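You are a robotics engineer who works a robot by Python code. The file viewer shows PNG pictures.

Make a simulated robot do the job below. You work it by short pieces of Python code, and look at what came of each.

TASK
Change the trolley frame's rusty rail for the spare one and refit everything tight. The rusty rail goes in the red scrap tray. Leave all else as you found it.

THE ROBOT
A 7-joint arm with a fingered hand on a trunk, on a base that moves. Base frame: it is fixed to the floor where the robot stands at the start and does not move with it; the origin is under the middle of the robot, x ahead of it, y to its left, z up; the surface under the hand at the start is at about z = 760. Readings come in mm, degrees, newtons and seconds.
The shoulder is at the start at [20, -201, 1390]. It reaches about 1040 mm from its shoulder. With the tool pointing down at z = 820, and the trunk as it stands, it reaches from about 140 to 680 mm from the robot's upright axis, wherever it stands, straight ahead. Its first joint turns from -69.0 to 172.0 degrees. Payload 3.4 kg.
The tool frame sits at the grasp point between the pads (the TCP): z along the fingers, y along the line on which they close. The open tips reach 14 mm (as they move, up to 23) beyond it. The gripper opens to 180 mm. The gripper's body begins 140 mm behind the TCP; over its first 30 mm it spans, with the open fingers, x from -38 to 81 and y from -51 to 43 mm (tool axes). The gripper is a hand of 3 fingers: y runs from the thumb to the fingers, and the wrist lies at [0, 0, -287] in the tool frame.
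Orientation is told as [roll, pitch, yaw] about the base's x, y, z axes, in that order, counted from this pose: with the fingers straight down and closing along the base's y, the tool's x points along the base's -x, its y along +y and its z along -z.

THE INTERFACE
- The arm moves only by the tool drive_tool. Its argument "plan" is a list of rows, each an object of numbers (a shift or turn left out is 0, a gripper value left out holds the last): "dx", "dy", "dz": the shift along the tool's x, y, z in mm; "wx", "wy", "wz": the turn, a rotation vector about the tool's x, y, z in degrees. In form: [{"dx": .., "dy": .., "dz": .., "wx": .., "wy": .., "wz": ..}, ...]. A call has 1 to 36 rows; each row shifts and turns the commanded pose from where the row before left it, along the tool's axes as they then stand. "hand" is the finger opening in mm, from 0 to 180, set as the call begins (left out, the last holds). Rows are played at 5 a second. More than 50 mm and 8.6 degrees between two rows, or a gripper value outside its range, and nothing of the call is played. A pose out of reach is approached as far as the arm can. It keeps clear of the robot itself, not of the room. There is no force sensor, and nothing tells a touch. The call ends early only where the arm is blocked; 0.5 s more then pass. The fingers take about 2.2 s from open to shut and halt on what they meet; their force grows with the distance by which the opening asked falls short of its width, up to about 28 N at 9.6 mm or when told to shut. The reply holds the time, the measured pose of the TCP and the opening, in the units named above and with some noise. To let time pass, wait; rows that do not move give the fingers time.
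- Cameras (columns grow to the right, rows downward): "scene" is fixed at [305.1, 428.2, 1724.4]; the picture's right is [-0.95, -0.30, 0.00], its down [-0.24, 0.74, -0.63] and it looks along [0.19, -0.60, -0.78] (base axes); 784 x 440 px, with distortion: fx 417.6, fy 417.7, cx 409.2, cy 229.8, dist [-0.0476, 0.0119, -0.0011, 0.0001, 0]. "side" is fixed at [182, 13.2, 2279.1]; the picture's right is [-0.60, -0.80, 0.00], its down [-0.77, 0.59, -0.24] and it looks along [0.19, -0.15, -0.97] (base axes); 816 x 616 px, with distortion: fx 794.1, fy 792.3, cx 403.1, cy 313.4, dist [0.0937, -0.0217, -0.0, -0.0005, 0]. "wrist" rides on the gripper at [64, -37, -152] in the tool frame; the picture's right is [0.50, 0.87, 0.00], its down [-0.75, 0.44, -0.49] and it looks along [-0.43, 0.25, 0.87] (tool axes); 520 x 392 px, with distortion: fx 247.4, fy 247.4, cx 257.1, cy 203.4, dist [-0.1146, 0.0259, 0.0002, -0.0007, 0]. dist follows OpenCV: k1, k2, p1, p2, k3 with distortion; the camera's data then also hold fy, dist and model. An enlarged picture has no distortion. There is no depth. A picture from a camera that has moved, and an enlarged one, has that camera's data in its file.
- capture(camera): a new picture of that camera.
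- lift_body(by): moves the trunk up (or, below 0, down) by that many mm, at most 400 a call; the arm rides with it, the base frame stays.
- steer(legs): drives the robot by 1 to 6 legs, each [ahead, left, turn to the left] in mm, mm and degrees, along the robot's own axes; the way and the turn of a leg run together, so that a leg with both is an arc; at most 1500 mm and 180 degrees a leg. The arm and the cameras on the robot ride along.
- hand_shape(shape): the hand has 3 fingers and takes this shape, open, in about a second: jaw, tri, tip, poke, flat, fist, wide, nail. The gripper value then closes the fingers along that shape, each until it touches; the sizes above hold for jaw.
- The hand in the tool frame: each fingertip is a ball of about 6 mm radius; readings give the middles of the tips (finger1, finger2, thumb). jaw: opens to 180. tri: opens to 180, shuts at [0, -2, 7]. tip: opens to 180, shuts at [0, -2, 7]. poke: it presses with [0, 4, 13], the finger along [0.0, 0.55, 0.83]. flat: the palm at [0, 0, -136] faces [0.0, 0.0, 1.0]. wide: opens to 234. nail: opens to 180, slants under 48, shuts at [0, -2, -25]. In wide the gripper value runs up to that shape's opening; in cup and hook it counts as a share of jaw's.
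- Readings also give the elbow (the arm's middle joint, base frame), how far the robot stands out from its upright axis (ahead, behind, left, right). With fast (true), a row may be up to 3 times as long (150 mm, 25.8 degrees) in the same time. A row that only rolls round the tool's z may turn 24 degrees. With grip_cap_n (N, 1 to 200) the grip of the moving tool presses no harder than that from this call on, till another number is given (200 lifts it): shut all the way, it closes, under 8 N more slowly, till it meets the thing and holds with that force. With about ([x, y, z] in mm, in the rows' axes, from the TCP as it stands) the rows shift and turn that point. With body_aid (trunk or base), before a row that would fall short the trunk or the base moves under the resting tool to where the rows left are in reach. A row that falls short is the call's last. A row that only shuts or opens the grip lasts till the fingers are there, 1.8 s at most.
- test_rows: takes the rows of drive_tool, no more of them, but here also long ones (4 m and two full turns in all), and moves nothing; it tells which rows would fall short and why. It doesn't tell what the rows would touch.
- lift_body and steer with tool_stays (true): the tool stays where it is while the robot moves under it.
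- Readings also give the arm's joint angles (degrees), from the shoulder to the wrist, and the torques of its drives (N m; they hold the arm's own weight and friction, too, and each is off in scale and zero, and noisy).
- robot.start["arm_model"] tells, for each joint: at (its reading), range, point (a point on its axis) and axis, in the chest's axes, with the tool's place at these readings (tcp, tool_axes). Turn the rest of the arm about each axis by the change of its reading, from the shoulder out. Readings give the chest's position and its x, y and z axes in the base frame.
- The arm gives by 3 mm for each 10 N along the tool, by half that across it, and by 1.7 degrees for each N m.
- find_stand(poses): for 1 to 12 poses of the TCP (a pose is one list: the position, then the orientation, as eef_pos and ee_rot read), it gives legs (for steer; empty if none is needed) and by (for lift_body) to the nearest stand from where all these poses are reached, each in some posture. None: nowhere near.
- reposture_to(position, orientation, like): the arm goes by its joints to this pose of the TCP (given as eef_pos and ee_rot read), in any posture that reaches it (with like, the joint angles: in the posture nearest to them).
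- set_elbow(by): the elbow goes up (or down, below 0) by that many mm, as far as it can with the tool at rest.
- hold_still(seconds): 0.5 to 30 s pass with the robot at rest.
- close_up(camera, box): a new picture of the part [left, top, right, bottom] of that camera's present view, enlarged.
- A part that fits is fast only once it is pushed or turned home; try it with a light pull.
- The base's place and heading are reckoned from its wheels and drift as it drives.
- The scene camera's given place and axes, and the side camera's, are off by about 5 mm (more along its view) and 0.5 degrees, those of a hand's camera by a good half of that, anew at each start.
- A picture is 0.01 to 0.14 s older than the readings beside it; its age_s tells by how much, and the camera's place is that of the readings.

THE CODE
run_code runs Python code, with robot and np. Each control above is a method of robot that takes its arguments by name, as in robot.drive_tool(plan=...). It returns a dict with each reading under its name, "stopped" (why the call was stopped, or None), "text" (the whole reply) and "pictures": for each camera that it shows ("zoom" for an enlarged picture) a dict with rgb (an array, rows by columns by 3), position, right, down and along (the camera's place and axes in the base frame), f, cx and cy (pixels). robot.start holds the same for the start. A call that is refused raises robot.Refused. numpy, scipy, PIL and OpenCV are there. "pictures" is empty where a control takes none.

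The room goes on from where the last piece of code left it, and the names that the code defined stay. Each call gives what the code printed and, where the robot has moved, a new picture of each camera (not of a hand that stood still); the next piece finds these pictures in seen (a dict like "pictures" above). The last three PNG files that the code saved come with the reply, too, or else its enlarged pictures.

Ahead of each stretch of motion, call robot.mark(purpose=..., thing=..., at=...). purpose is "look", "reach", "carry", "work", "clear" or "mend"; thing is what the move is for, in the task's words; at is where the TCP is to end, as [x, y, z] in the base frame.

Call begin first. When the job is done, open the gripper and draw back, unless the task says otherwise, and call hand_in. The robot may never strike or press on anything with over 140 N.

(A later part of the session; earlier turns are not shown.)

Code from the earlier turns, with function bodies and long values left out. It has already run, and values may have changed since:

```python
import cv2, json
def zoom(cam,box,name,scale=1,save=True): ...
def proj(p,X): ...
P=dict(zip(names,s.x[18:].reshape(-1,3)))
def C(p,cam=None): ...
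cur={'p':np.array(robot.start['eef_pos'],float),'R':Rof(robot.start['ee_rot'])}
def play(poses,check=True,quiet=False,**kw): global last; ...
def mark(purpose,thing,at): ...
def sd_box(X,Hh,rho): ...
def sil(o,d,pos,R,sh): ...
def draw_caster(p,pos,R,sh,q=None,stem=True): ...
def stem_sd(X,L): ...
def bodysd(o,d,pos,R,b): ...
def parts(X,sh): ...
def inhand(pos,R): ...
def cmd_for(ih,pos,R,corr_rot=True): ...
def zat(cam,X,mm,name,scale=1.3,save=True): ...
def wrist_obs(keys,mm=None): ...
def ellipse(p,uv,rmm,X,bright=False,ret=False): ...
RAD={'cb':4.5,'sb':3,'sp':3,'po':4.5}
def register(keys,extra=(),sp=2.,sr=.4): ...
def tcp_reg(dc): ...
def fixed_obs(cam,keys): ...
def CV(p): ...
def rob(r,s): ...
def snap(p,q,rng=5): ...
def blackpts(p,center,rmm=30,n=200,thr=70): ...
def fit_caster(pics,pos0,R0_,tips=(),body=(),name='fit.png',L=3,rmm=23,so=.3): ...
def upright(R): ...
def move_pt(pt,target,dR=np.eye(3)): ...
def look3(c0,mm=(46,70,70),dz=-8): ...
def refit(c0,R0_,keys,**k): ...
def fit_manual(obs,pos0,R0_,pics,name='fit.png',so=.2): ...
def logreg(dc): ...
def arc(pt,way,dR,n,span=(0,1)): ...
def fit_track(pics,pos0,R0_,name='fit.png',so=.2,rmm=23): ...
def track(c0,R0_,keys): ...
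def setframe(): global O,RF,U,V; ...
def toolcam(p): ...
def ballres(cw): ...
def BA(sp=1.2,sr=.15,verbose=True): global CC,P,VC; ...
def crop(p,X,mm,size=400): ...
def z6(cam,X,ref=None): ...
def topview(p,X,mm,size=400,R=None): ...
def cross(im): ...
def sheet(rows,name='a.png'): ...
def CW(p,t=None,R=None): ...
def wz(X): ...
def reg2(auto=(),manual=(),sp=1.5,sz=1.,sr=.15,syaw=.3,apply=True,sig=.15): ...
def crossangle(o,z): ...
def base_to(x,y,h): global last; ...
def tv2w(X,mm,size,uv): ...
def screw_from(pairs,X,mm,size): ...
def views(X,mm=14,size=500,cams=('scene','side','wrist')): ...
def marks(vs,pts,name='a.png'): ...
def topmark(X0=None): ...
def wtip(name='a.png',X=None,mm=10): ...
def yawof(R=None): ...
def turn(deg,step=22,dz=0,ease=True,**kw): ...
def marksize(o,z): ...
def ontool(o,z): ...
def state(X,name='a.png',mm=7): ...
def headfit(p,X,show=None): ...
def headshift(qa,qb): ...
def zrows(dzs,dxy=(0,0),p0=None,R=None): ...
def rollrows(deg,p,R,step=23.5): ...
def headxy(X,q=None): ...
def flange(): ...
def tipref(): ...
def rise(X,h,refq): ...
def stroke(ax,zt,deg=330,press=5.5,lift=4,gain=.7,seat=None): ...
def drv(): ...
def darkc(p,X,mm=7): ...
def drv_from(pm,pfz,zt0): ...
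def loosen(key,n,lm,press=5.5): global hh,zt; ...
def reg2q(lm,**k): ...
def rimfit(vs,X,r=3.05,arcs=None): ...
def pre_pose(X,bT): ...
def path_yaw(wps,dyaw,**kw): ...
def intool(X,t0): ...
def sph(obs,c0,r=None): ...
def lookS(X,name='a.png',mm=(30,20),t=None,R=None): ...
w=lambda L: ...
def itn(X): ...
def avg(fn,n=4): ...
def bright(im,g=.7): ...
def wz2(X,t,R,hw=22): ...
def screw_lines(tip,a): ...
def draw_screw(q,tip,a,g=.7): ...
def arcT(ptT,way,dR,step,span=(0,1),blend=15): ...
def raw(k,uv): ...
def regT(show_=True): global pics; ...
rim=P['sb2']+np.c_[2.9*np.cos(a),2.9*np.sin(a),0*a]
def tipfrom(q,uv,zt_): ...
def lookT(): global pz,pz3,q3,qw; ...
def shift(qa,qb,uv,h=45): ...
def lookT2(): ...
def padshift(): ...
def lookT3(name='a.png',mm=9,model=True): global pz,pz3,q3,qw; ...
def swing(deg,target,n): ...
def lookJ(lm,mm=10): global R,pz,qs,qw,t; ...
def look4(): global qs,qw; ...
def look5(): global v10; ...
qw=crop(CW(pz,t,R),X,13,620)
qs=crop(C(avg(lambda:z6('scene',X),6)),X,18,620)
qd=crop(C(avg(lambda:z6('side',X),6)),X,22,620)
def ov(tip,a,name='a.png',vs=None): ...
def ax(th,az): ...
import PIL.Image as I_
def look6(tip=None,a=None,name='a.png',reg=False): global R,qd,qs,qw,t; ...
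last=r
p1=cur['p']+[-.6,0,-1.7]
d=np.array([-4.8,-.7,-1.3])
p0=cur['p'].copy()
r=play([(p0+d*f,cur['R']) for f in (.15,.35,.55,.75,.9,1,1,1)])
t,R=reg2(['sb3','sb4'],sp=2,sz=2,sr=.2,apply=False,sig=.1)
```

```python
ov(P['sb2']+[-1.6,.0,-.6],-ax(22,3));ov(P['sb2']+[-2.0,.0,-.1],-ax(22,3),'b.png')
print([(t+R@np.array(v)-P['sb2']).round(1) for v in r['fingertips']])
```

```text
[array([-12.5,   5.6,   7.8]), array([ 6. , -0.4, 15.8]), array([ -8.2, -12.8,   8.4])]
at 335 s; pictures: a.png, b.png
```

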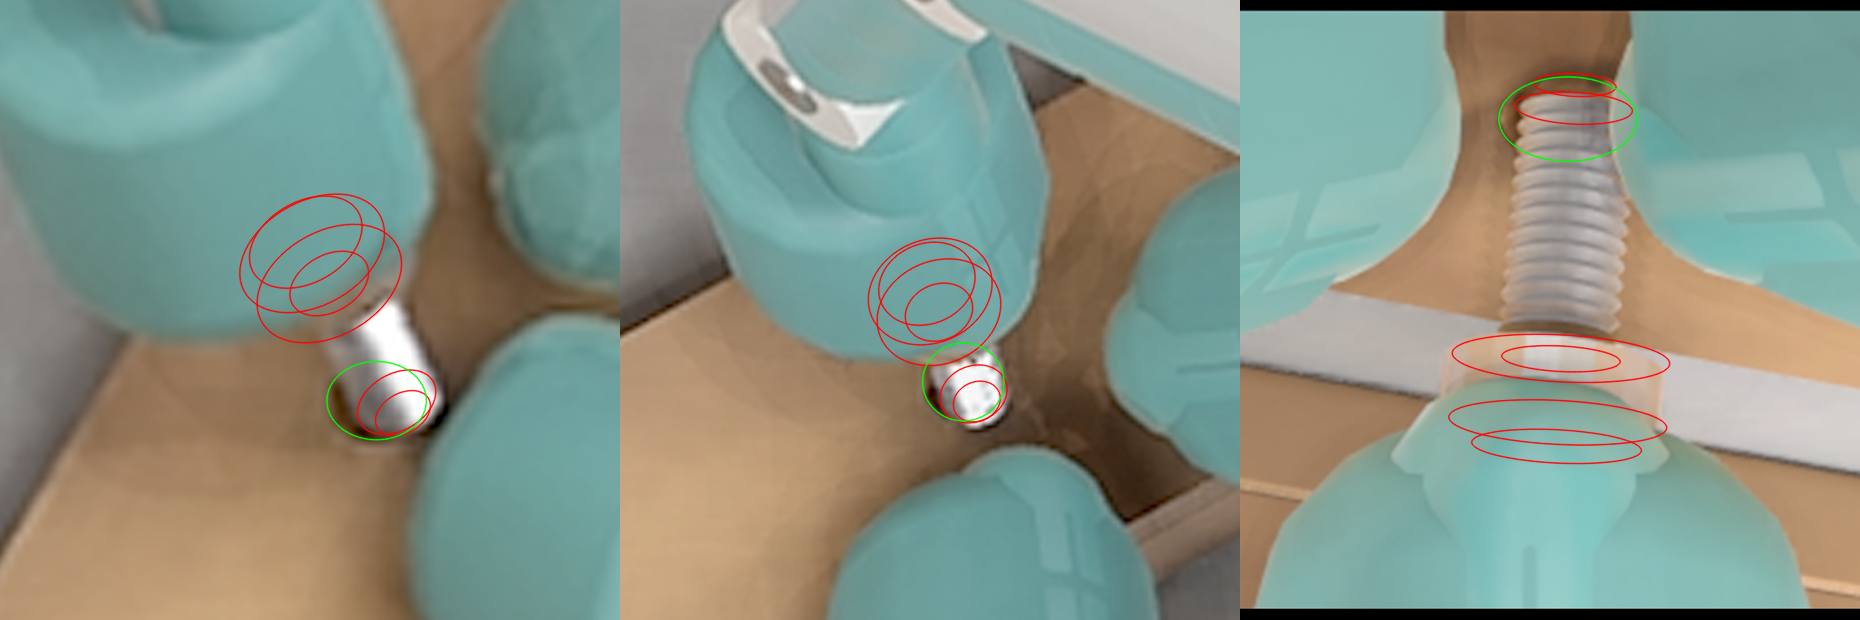

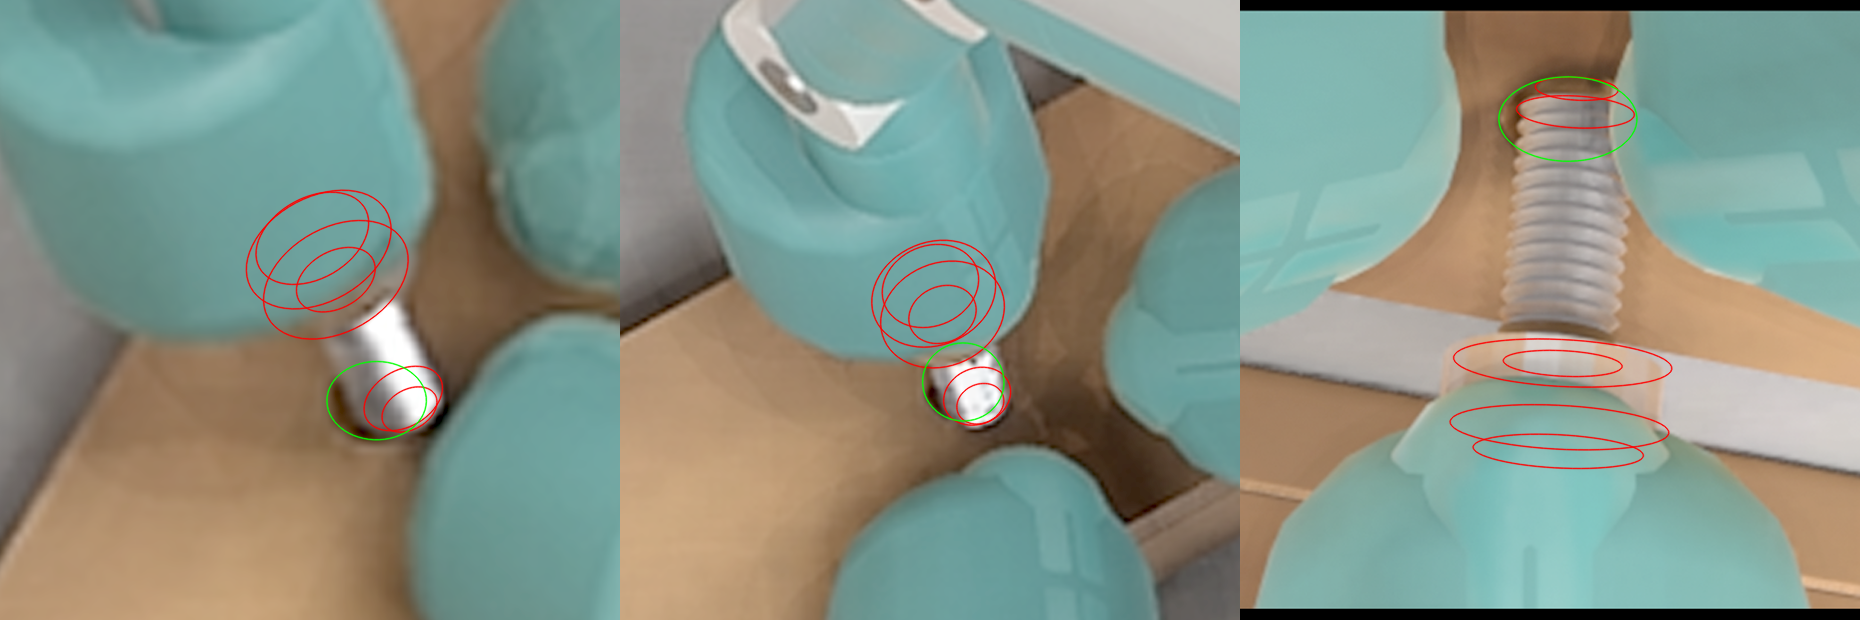

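```python
d=np.array([-5.5,.1,1.2]);mark('mend','right screw',t+d)
p0=cur['p'].copy();r=play([(p0+d*[f,f,np.sqrt(f)],cur['R']) for f in (.2,.45,.7,.9,1)]);print(r['fingertips'])
t,R=reg2(['sb3','sb4'],sp=3,sz=3,sr=.2,apply=False,sig=.1)
print([(t+R@np.array(v)-P['sb2']).round(1) for v in r['fingertips']])
look6(P['sb2']+[-2,0,-.1],-ax(6,3))
```

```text
t 336.2 pos [ 508.2 -274.3  802.2] d [2.38 5.43 5.91] rot [16.1, -25.8, -22.8] w 9.1 stop None
   q [53.3, 63.9, -112.7, 112.1, 3.1, -41.2, 28.3] tq [1.44, 10.89, -0.54, 2.26, 2.16, 0.08, -0.04] chest [28.4, -10.8, 1392.3]
[[9.6, 5.0, 6.6], [-6.1, 4.7, 6.2], [-0.7, -10.8, 6.6]]
bad sb3 0.89
reg [ 4.02  1.    4.41 -0.02 -0.01  0.05] res [0.   0.01] -> [ 509.84 -278.73  800.7 ] [ 16.01 -25.69 -23.23]
[array([-17. ,   6. ,   9.9]), array([-4.2,  0.1, 17. ]), array([-12.7, -12.4,  10.5])]
at 336 s; pictures: scene, wrist, side, a.png
```

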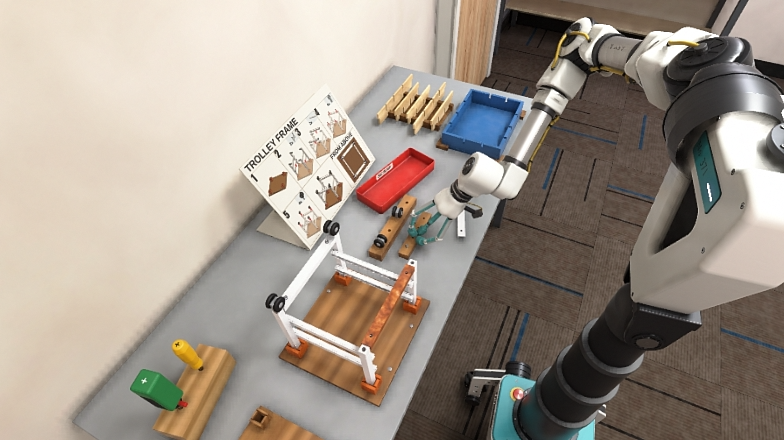

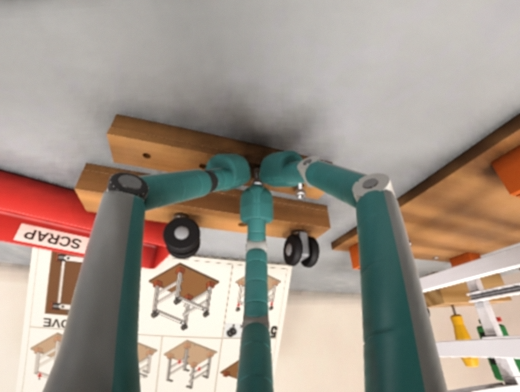

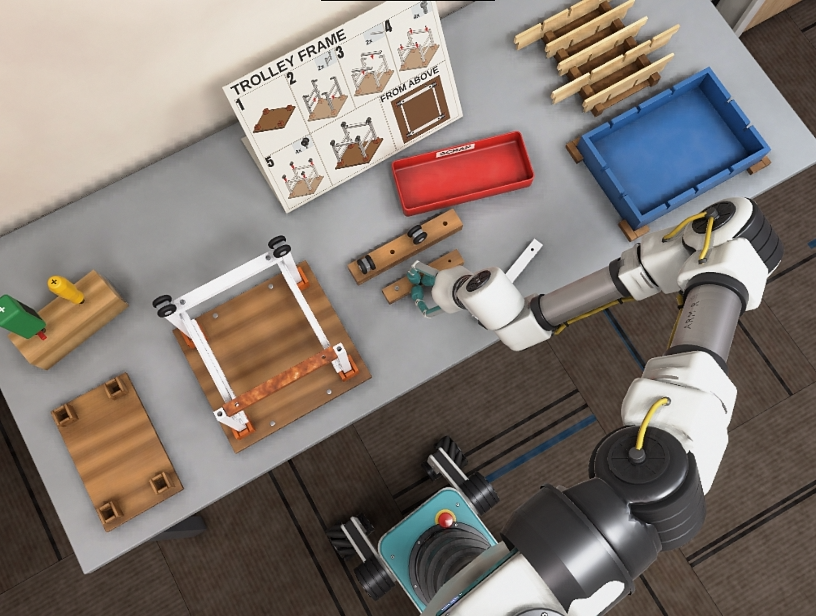

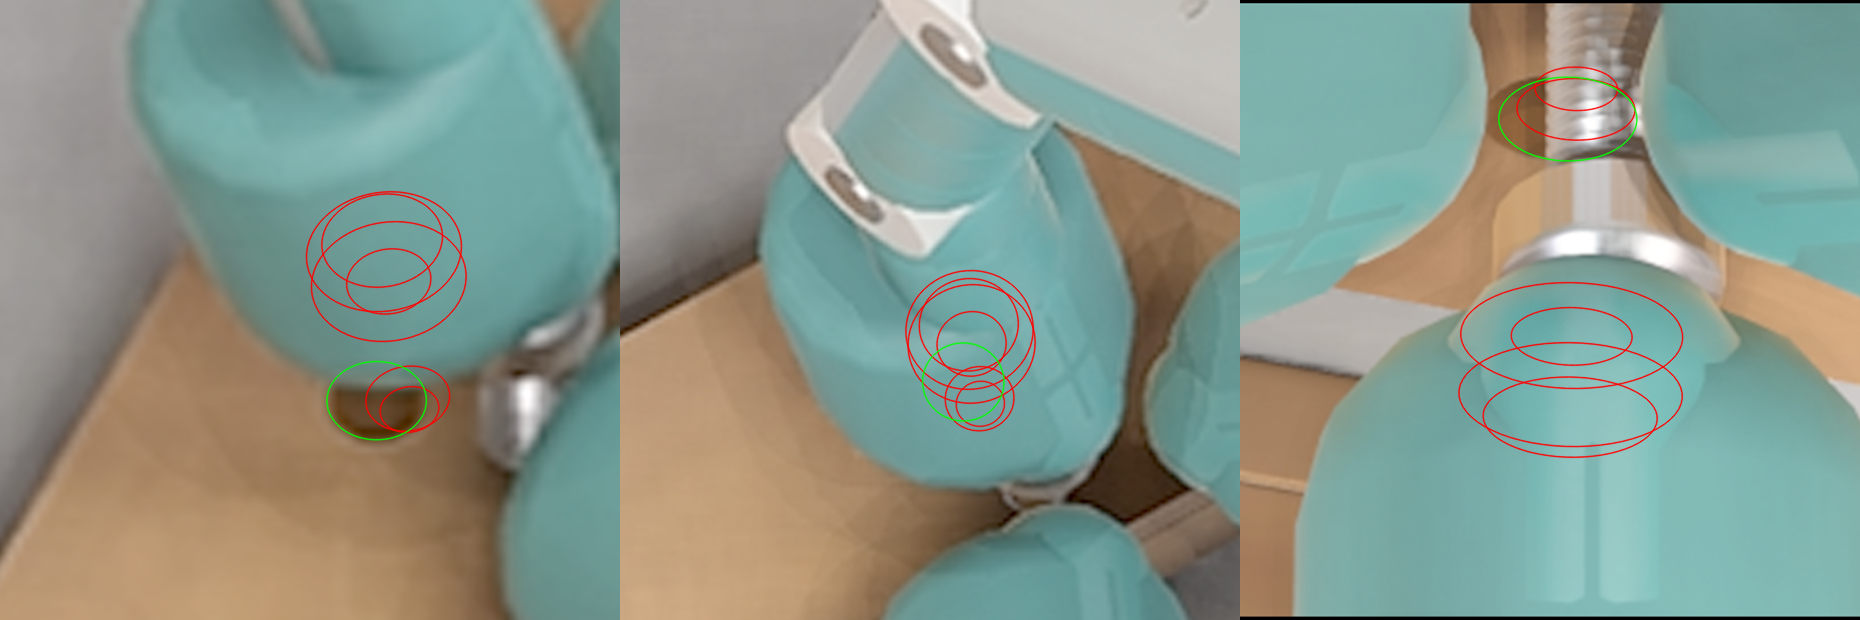

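```python
def look7(X,tip=None,a=None,name='a.png',mm=14):
    global qs,qd,qw
    pz=avg(lambda:wz2(X,t,R,26),3);qw=crop(CW(pz,t,R),X,mm,620);qs=crop(C(avg(lambda:z6('scene',X),5)),X,18,620);qd=crop(C(avg(lambda:z6('side',X),5)),X,22,620)
    if tip is not None: ov(tip,a,name)
    else:
        ims=[]
        for q in (qs,qd,qw):
            im=bright(q['rgb'],.6).copy();cv2.polylines(im,[(proj(q,rim)*16).astype(np.int32)],False,(0,255,0),1,cv2.LINE_AA,4);ims.append(im)
        sheet([ims],name)
t,R=reg2(['sb3','sb4','cb4','cb2'],sp=3,sz=3,sr=.2,apply=False,sig=.1)
look7(P['sb2']+[-8,0,7],name='b.png');ov(P['sb2']+[-9,-.5,0],-ax(3,30))
```

```text
bad sb3 1.06
bad cb4 4.43
bad cb2 0.81
reg [ 0.61 -0.22 -0.56  0.   -0.    0.01] res [ 1.32 -1.23] -> [ 506.44 -279.96  795.73] [ 16.03 -25.67 -23.28]
at 336 s; pictures: b.png, a.png
```

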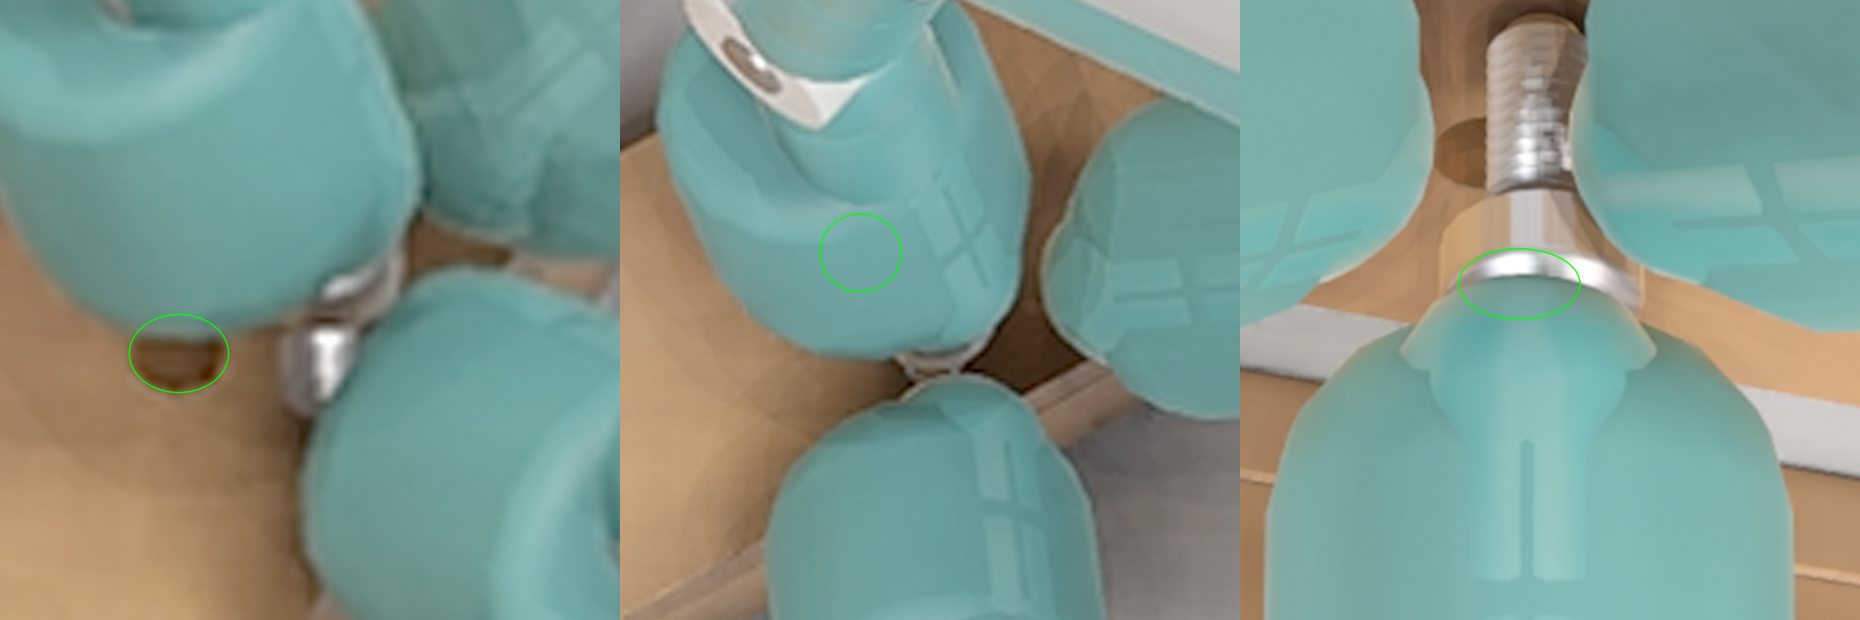

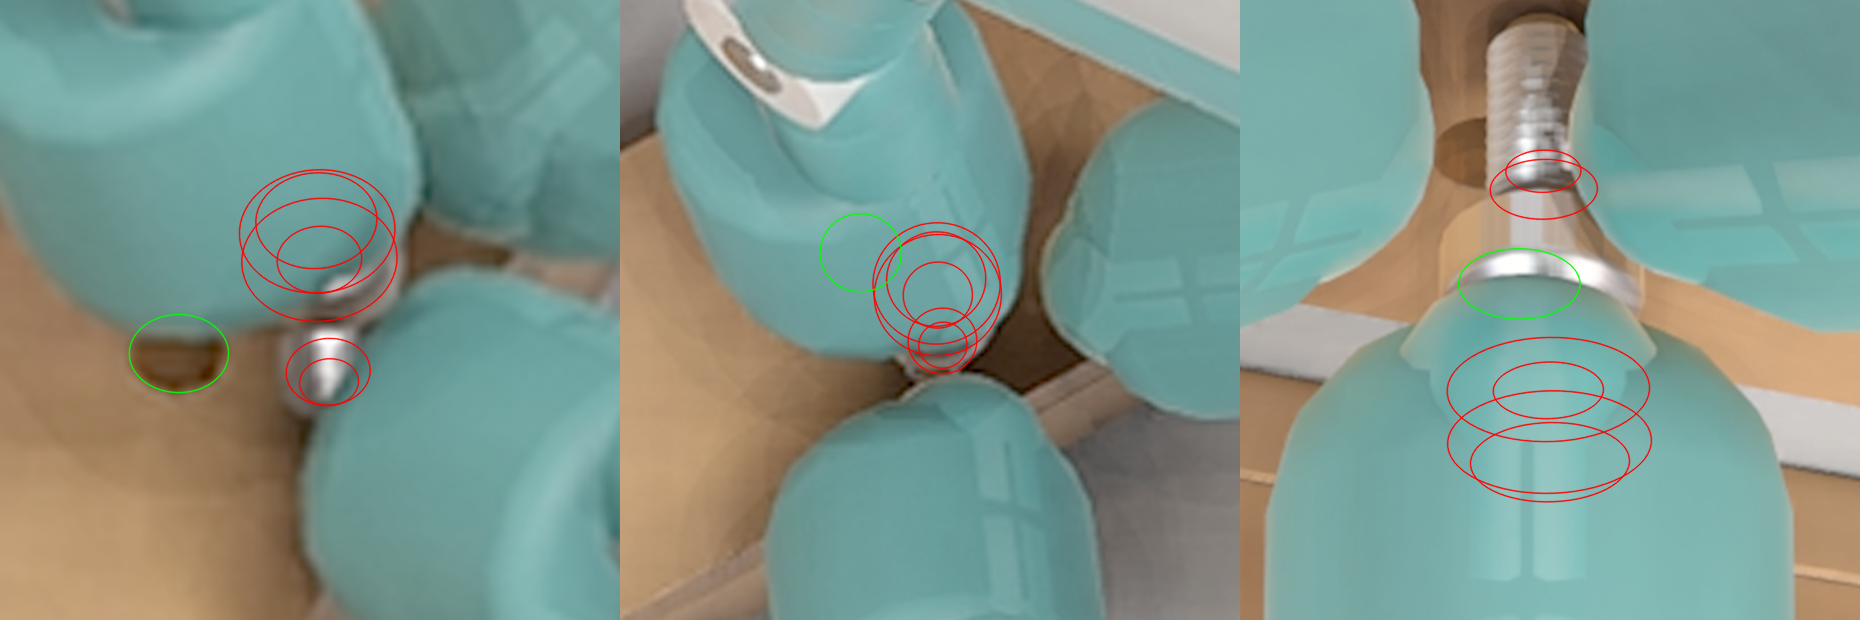

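```python
def reg3(lm,guess,manual=(),**kw):
    p0=cur['p'].copy();cur['p']=np.array(guess,float)
    try: return reg2(lm,manual,**{**dict(sp=2,sz=2,sr=.2,apply=False,sig=.1),**kw})
    finally: cur['p']=p0
t,R=reg3(['sb3','sb4','cb4','cb2'],[509.84,-278.73,800.7])
look7(P['sb2']+[-8,0,7],P['sb2']+[-8,-.2,0],-ax(3,130))
print([(t+R@np.array(v)-P['sb2']).round(1) for v in last['fingertips']])
raw_=robot.capture(camera='wrist')['pictures']['wrist']
q=CW(zoom('wrist',[110,100,370,296],'tmp',1,False),t,R);im=q['rgb'].copy()
for k in ['sb1','sb2','sb3','sb4','cb2','cb4']:
    c=proj(q,P[k]);cv2.drawMarker(im,tuple(int(round(v)) for v in c),(255,0,0),cv2.MARKER_CROSS,7,1)
I_.fromarray(im).resize((im.shape[1]*2,im.shape[0]*2),I_.BICUBIC).save('b.png')
```

```text
bad cb4 4.04
bad cb2 0.83
reg [-1.33  0.54  1.06 -0.05  0.01  0.04] res [ 0.02 -0.02 -0.02  0.01] -> [ 508.51 -278.19  801.76] [ 15.97 -25.68 -23.22]
[array([-18.3,   6.5,  11. ]), array([-5.6,  0.6, 18.1]), array([-14. , -11.8,  11.5])]
at 336 s; pictures: a.png, b.png
```

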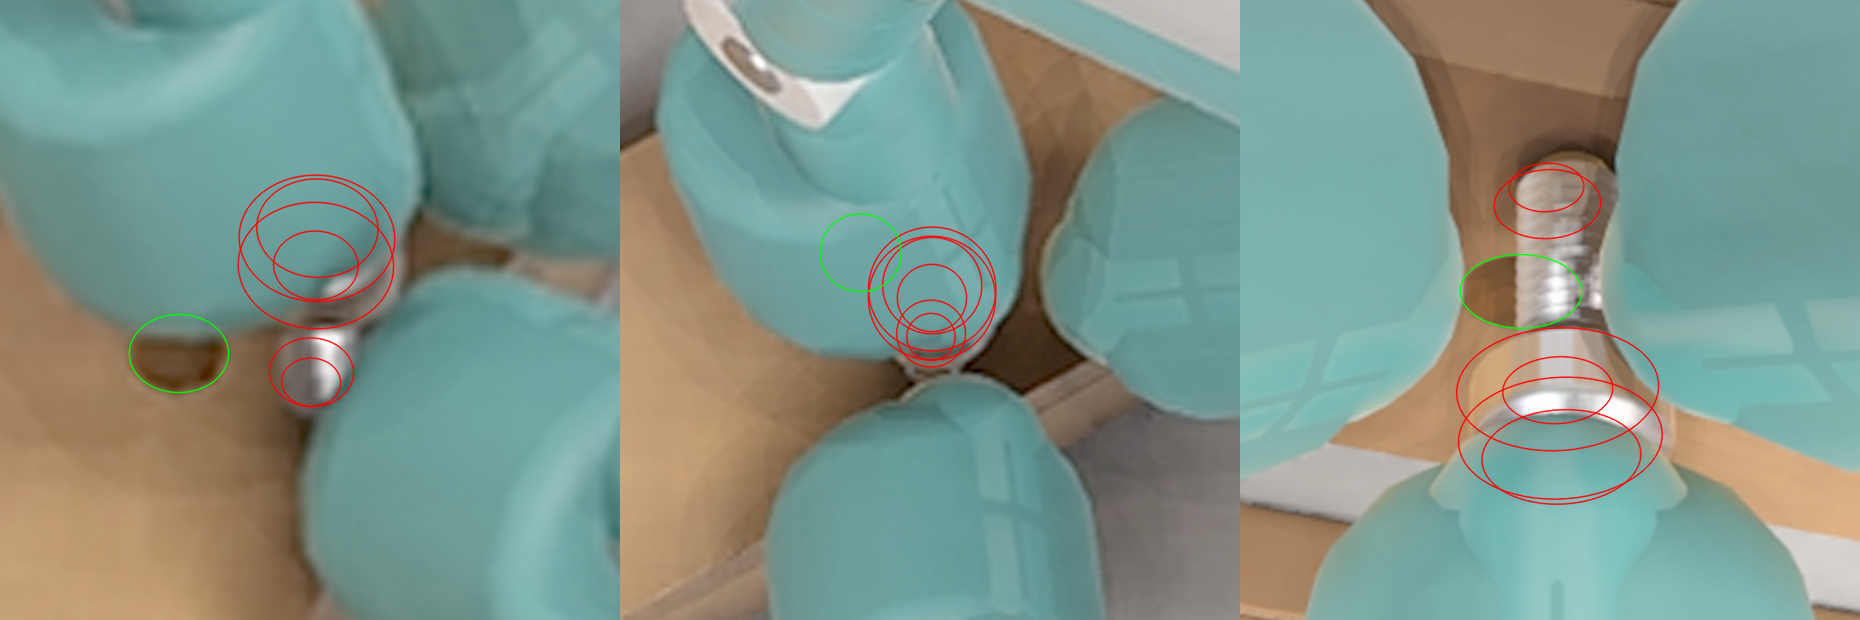

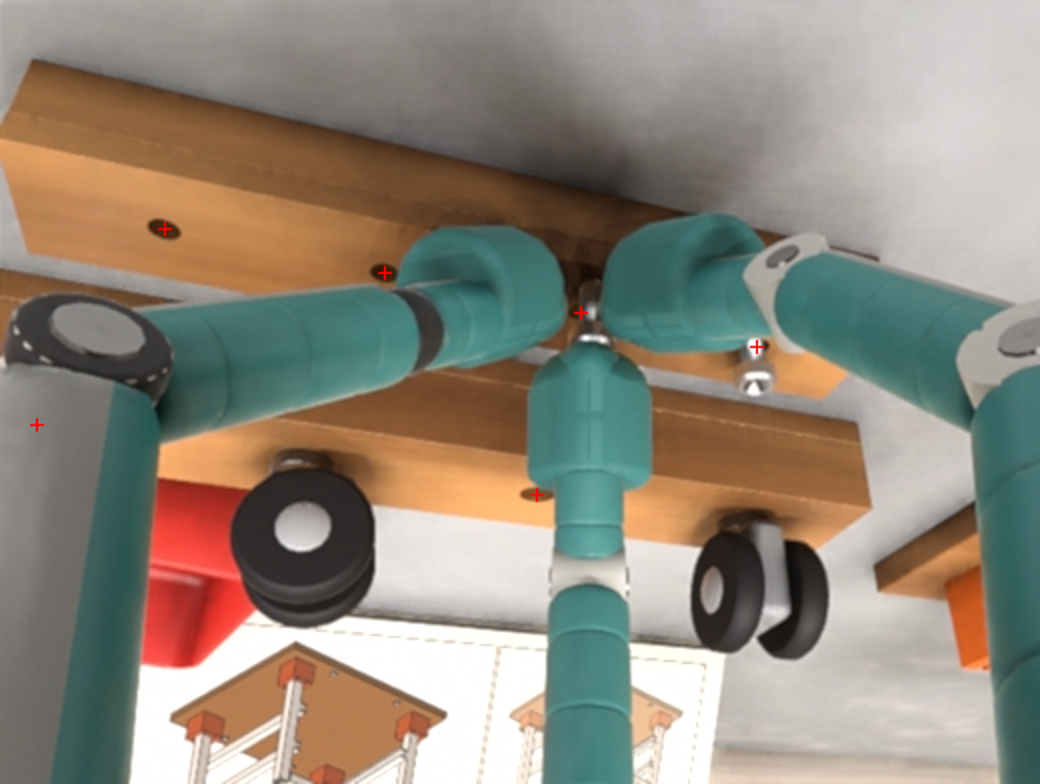

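```python
def stepS(d,n=3,tip=None,a=None):
    global t,R,r
    d=np.array(d,float);p0=cur['p'].copy();e0=np.array(last['eef_pos'])
    r=play([(p0+d*(i+1)/n,cur['R']) for i in range(n)]);print(r['fingertips'])
    t,R=reg3(['sb3','sb4'],t+d*.8);t,R=reg3(['sb3','sb4'],t);print('dev',t-cur['p'])
    print([(t+R@np.array(v)-P['sb2']).round(1) for v in r['fingertips']])
    look7(P['sb2']+[-8,0,8],P['sb2']+[-8.8,.6,0] if tip is None else tip,-ax(0,0) if a is None else a)
mark('mend','right screw',t+[-4,.6,6.4])
stepS([-1.3,.2,2.1])
```

```text
t 337.5 pos [ 505.4 -275.2  801.7] d [0.88 4.33 3.31] rot [15.9, -25.6, -22.7] w 8.8 stop None
   q [53.2, 64.1, -112.7, 112.6, 3.2, -41.4, 28.2] tq [4.23, 11.64, 1.9, 2.49, 1.24, -0.1, -0.08] chest [28.6, -10.9, 1392.2]
[[9.6, 5.0, 6.6], [-8.2, 4.8, 7.3], [-0.7, -10.8, 6.6]]
bad sb3 0.88
reg [-1.7  -0.33 -1.96  0.03  0.01 -0.05] res [-0.   -0.01] -> [ 505.77 -278.35  801.48] [ 16.05 -25.65 -23.35]
bad sb3 1.0
reg [-0.06 -0.02 -0.06  0.    0.   -0.  ] res [-0. -0.] -> [ 505.71 -278.38  801.42] [ 16.03 -25.67 -23.29]
dev [1.19 1.16 3.03]
[array([-21.1,   6.4,  10.7]), array([-6.1, -0.1, 17.7]), array([-16.8, -12. ,  11.2])]
at 338 s; pictures: scene, wrist, side, a.png
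```

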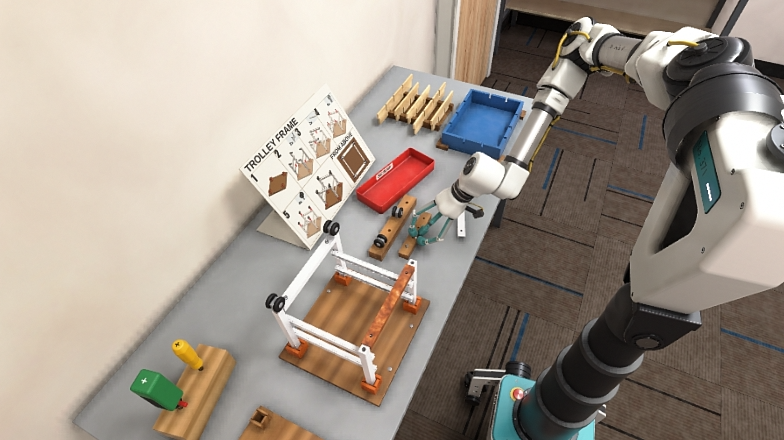

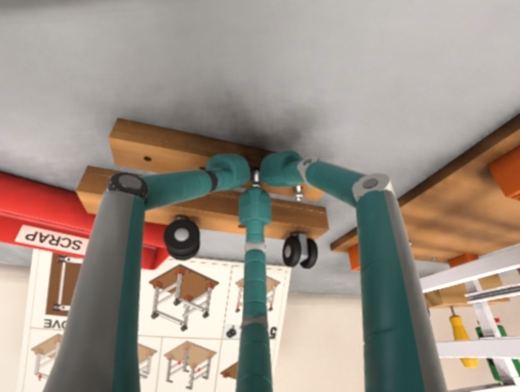

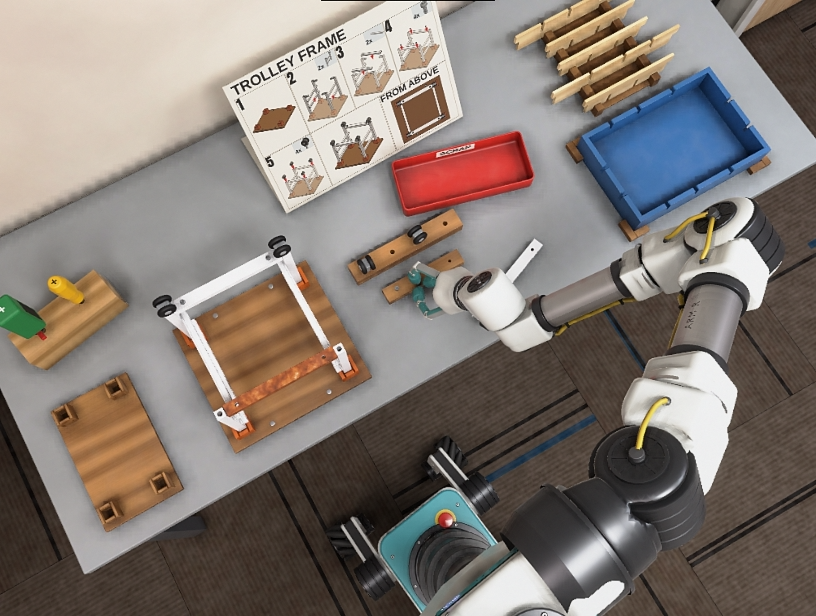

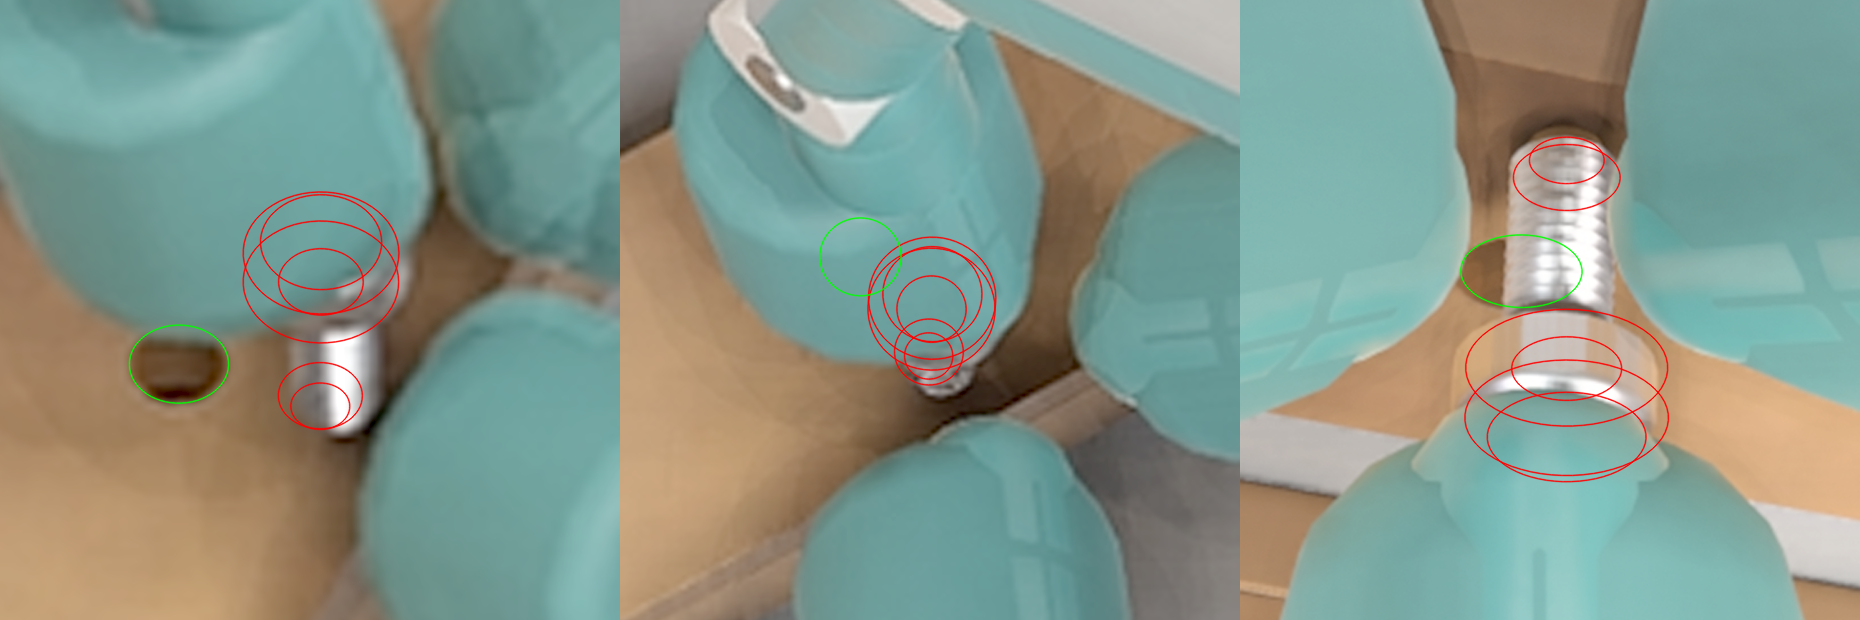

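```python
stepS([-.9,.3,1.8],tip=P['sb2']+[-9.8,.4,0])
```

```text
t 338.8 pos [ 505.  -273.9  802.3] d [1.38 5.33 2.11] rot [15.8, -25.4, -22.8] w 9.3 stop None
   q [53.2, 64.2, -112.8, 112.8, 3.4, -41.6, 28.1] tq [5.61, 11.74, 3.63, 3.4, 0.43, -0.18, -0.05] chest [29.6, -11.3, 1391.3]
[[9.6, 5.0, 6.6], [-9.0, 4.9, 6.5], [-0.7, -10.8, 6.6]]
bad sb3 3.39
reg [-1.19 -0.37 -1.33  0.02  0.01 -0.04] res [-0. -0.] -> [ 503.8  -278.5   801.53] [ 16.04 -25.66 -23.33]
bad sb3 2.46
reg [-0.02 -0.03 -0.01  0.    0.   -0.  ] res [-0. -0.] -> [ 503.78 -278.53  801.52] [ 16.03 -25.67 -23.29]
dev [0.16 0.7  1.32]
[array([-23. ,   6.2,  10.8]), array([-7.7, -0.5, 18.9]), array([-18.8, -12.2,  11.3])]
at 339 s; pictures: scene, wrist, side, a.png
```

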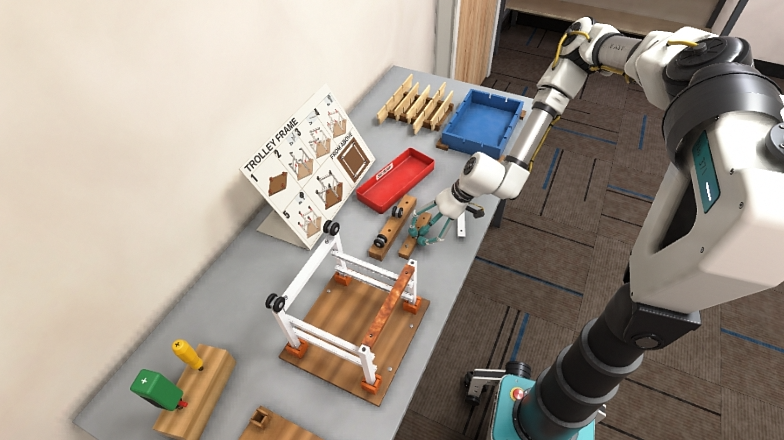

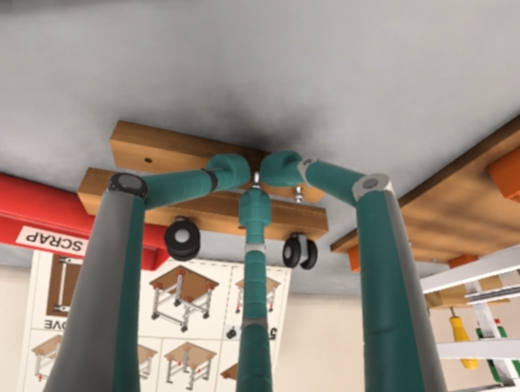

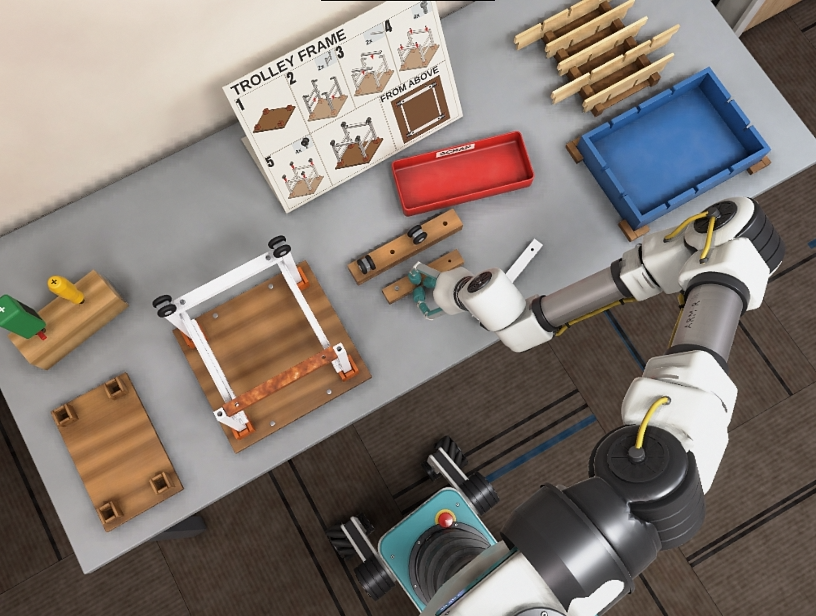

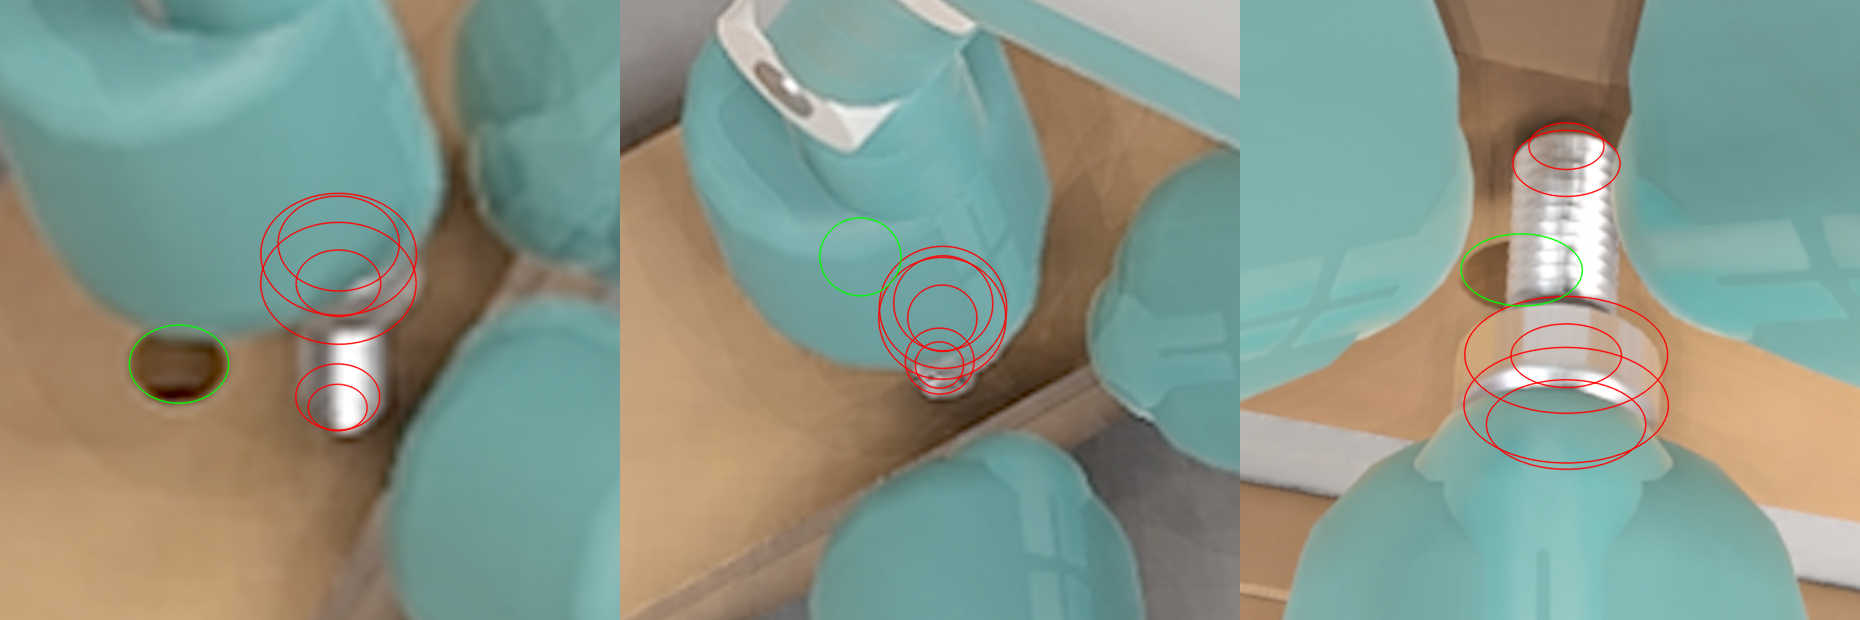

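```python
stepS([0,.2,4.5],n=5,tip=P['sb2']+[-10.1,.3,0])
```

```text
t 340.6 pos [ 503.1 -275.5  803.2] d [-0.52  3.53 -1.49] rot [15.7, -25.3, -22.9] w 8.5 stop None
   q [53.5, 64.3, -112.8, 113.3, 3.9, -42.0, 27.9] tq [7.56, 10.42, 6.48, 3.73, -0.93, -0.07, 0.01] chest [30.1, -11.8, 1391.2]
[[9.6, 5.0, 6.6], [-7.4, 3.8, 7.2], [-0.7, -10.8, 6.6]]
reg [-1.49  0.13 -0.36  0.15 -0.01 -0.3 ] res [-0.    0.07  0.   -0.07] -> [ 502.29 -278.24  804.76] [ 16.19 -25.62 -23.66]
reg [-0.79  0.25  0.54  0.14 -0.02 -0.27] res [-0.    0.07  0.   -0.06] -> [ 501.49 -277.99  805.3 ] [ 16.18 -25.63 -23.63]
dev [-2.13  1.04  0.61]
[array([-25.3,   6.8,  14.6]), array([-11.2,  -0.4,  21.1]), array([-21.1, -11.6,  15. ])]
at 341 s; pictures: scene, wrist, side, a.png
```

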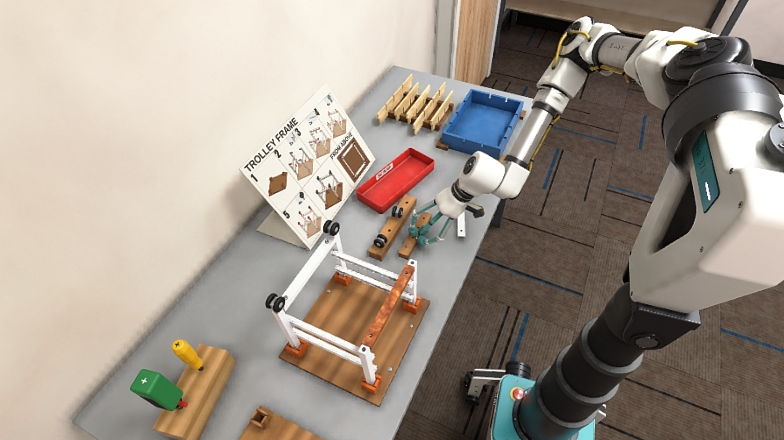

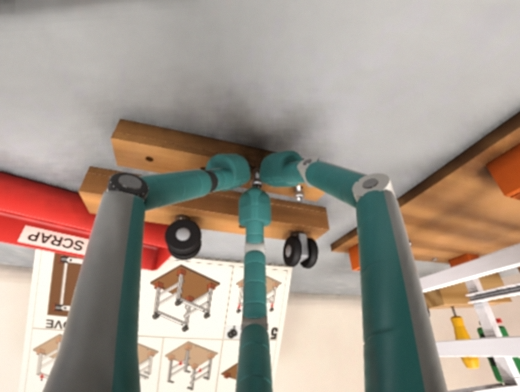

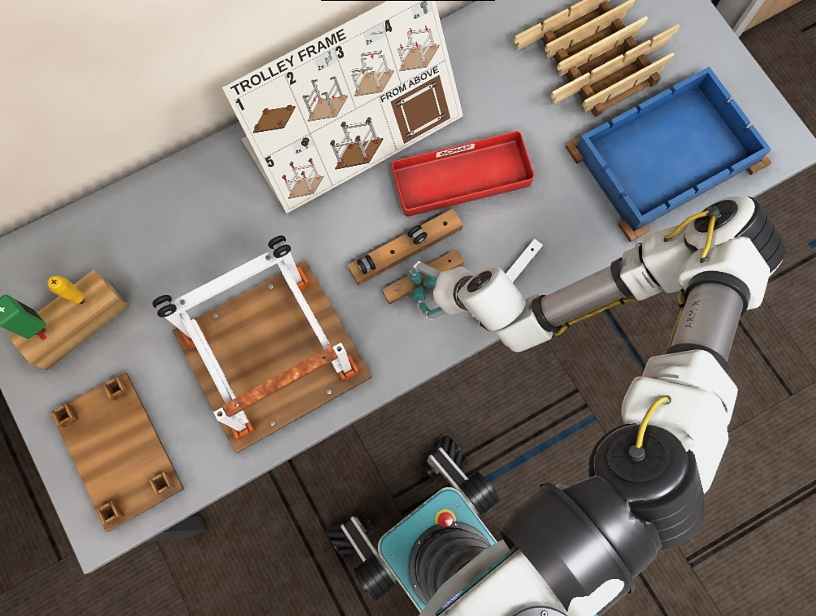

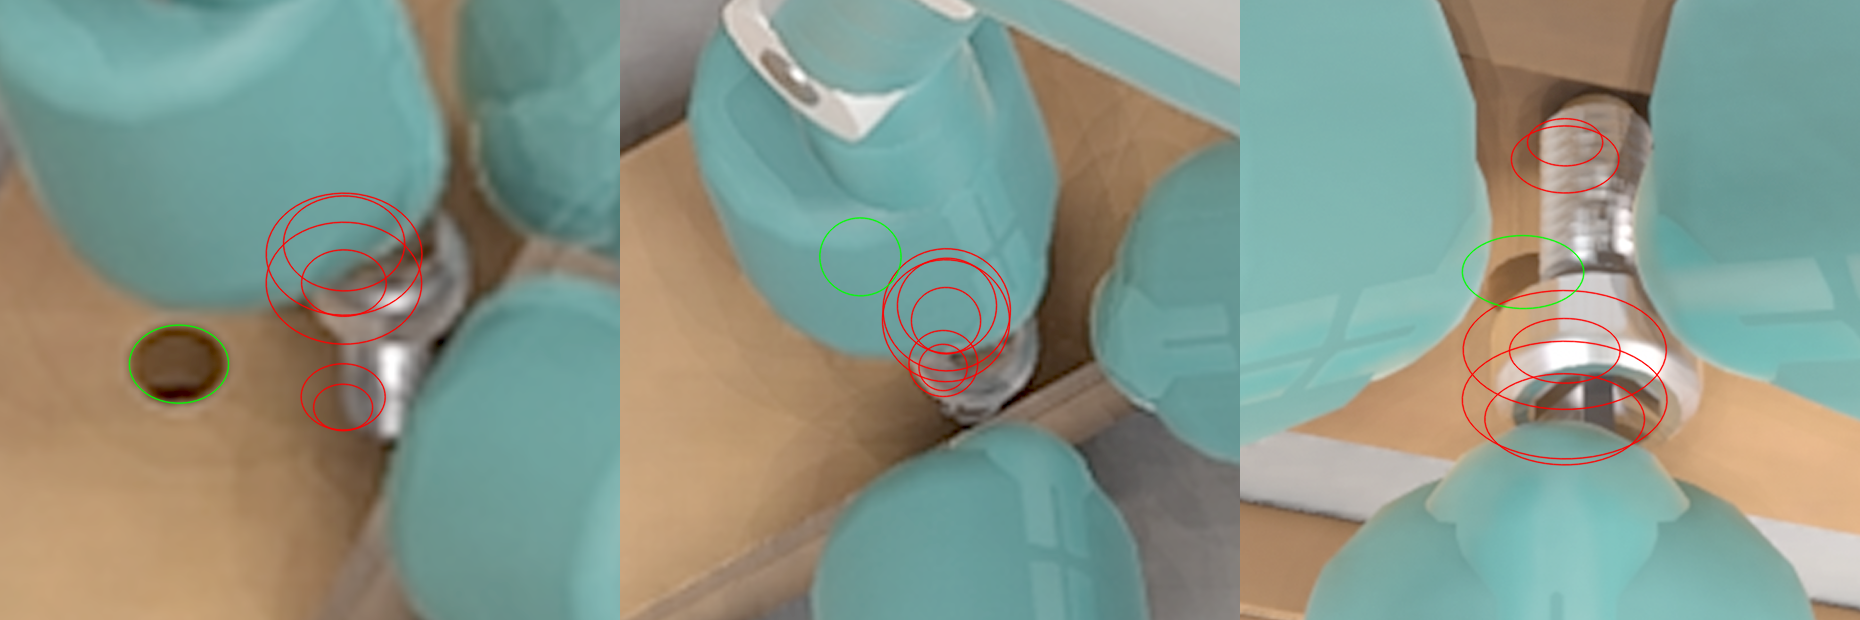

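```python
print(RAD)
X=P['sb2']+[-12,1,8]
pz=avg(lambda:wz2(X,t,R,30),4);qs=crop(C(avg(lambda:z6('scene',X),8)),X,16,620);qd=crop(C(avg(lambda:z6('side',X),8)),X,18,620)
qw=crop(CW(pz,t,R),X,16,620)
sheet([[bright(q['rgb'],.7) for q in (qs,qd,qw)]],'b.png')
ov(P['sb2']+[-12.9,1.0,0],-ax(0,0))
```

```text
{'cb': 4.5, 'sb': 3, 'sp': 3, 'po': 4.5, 'bo': 5, 'yh': 5.5}
at 341 s; pictures: b.png, a.png
```

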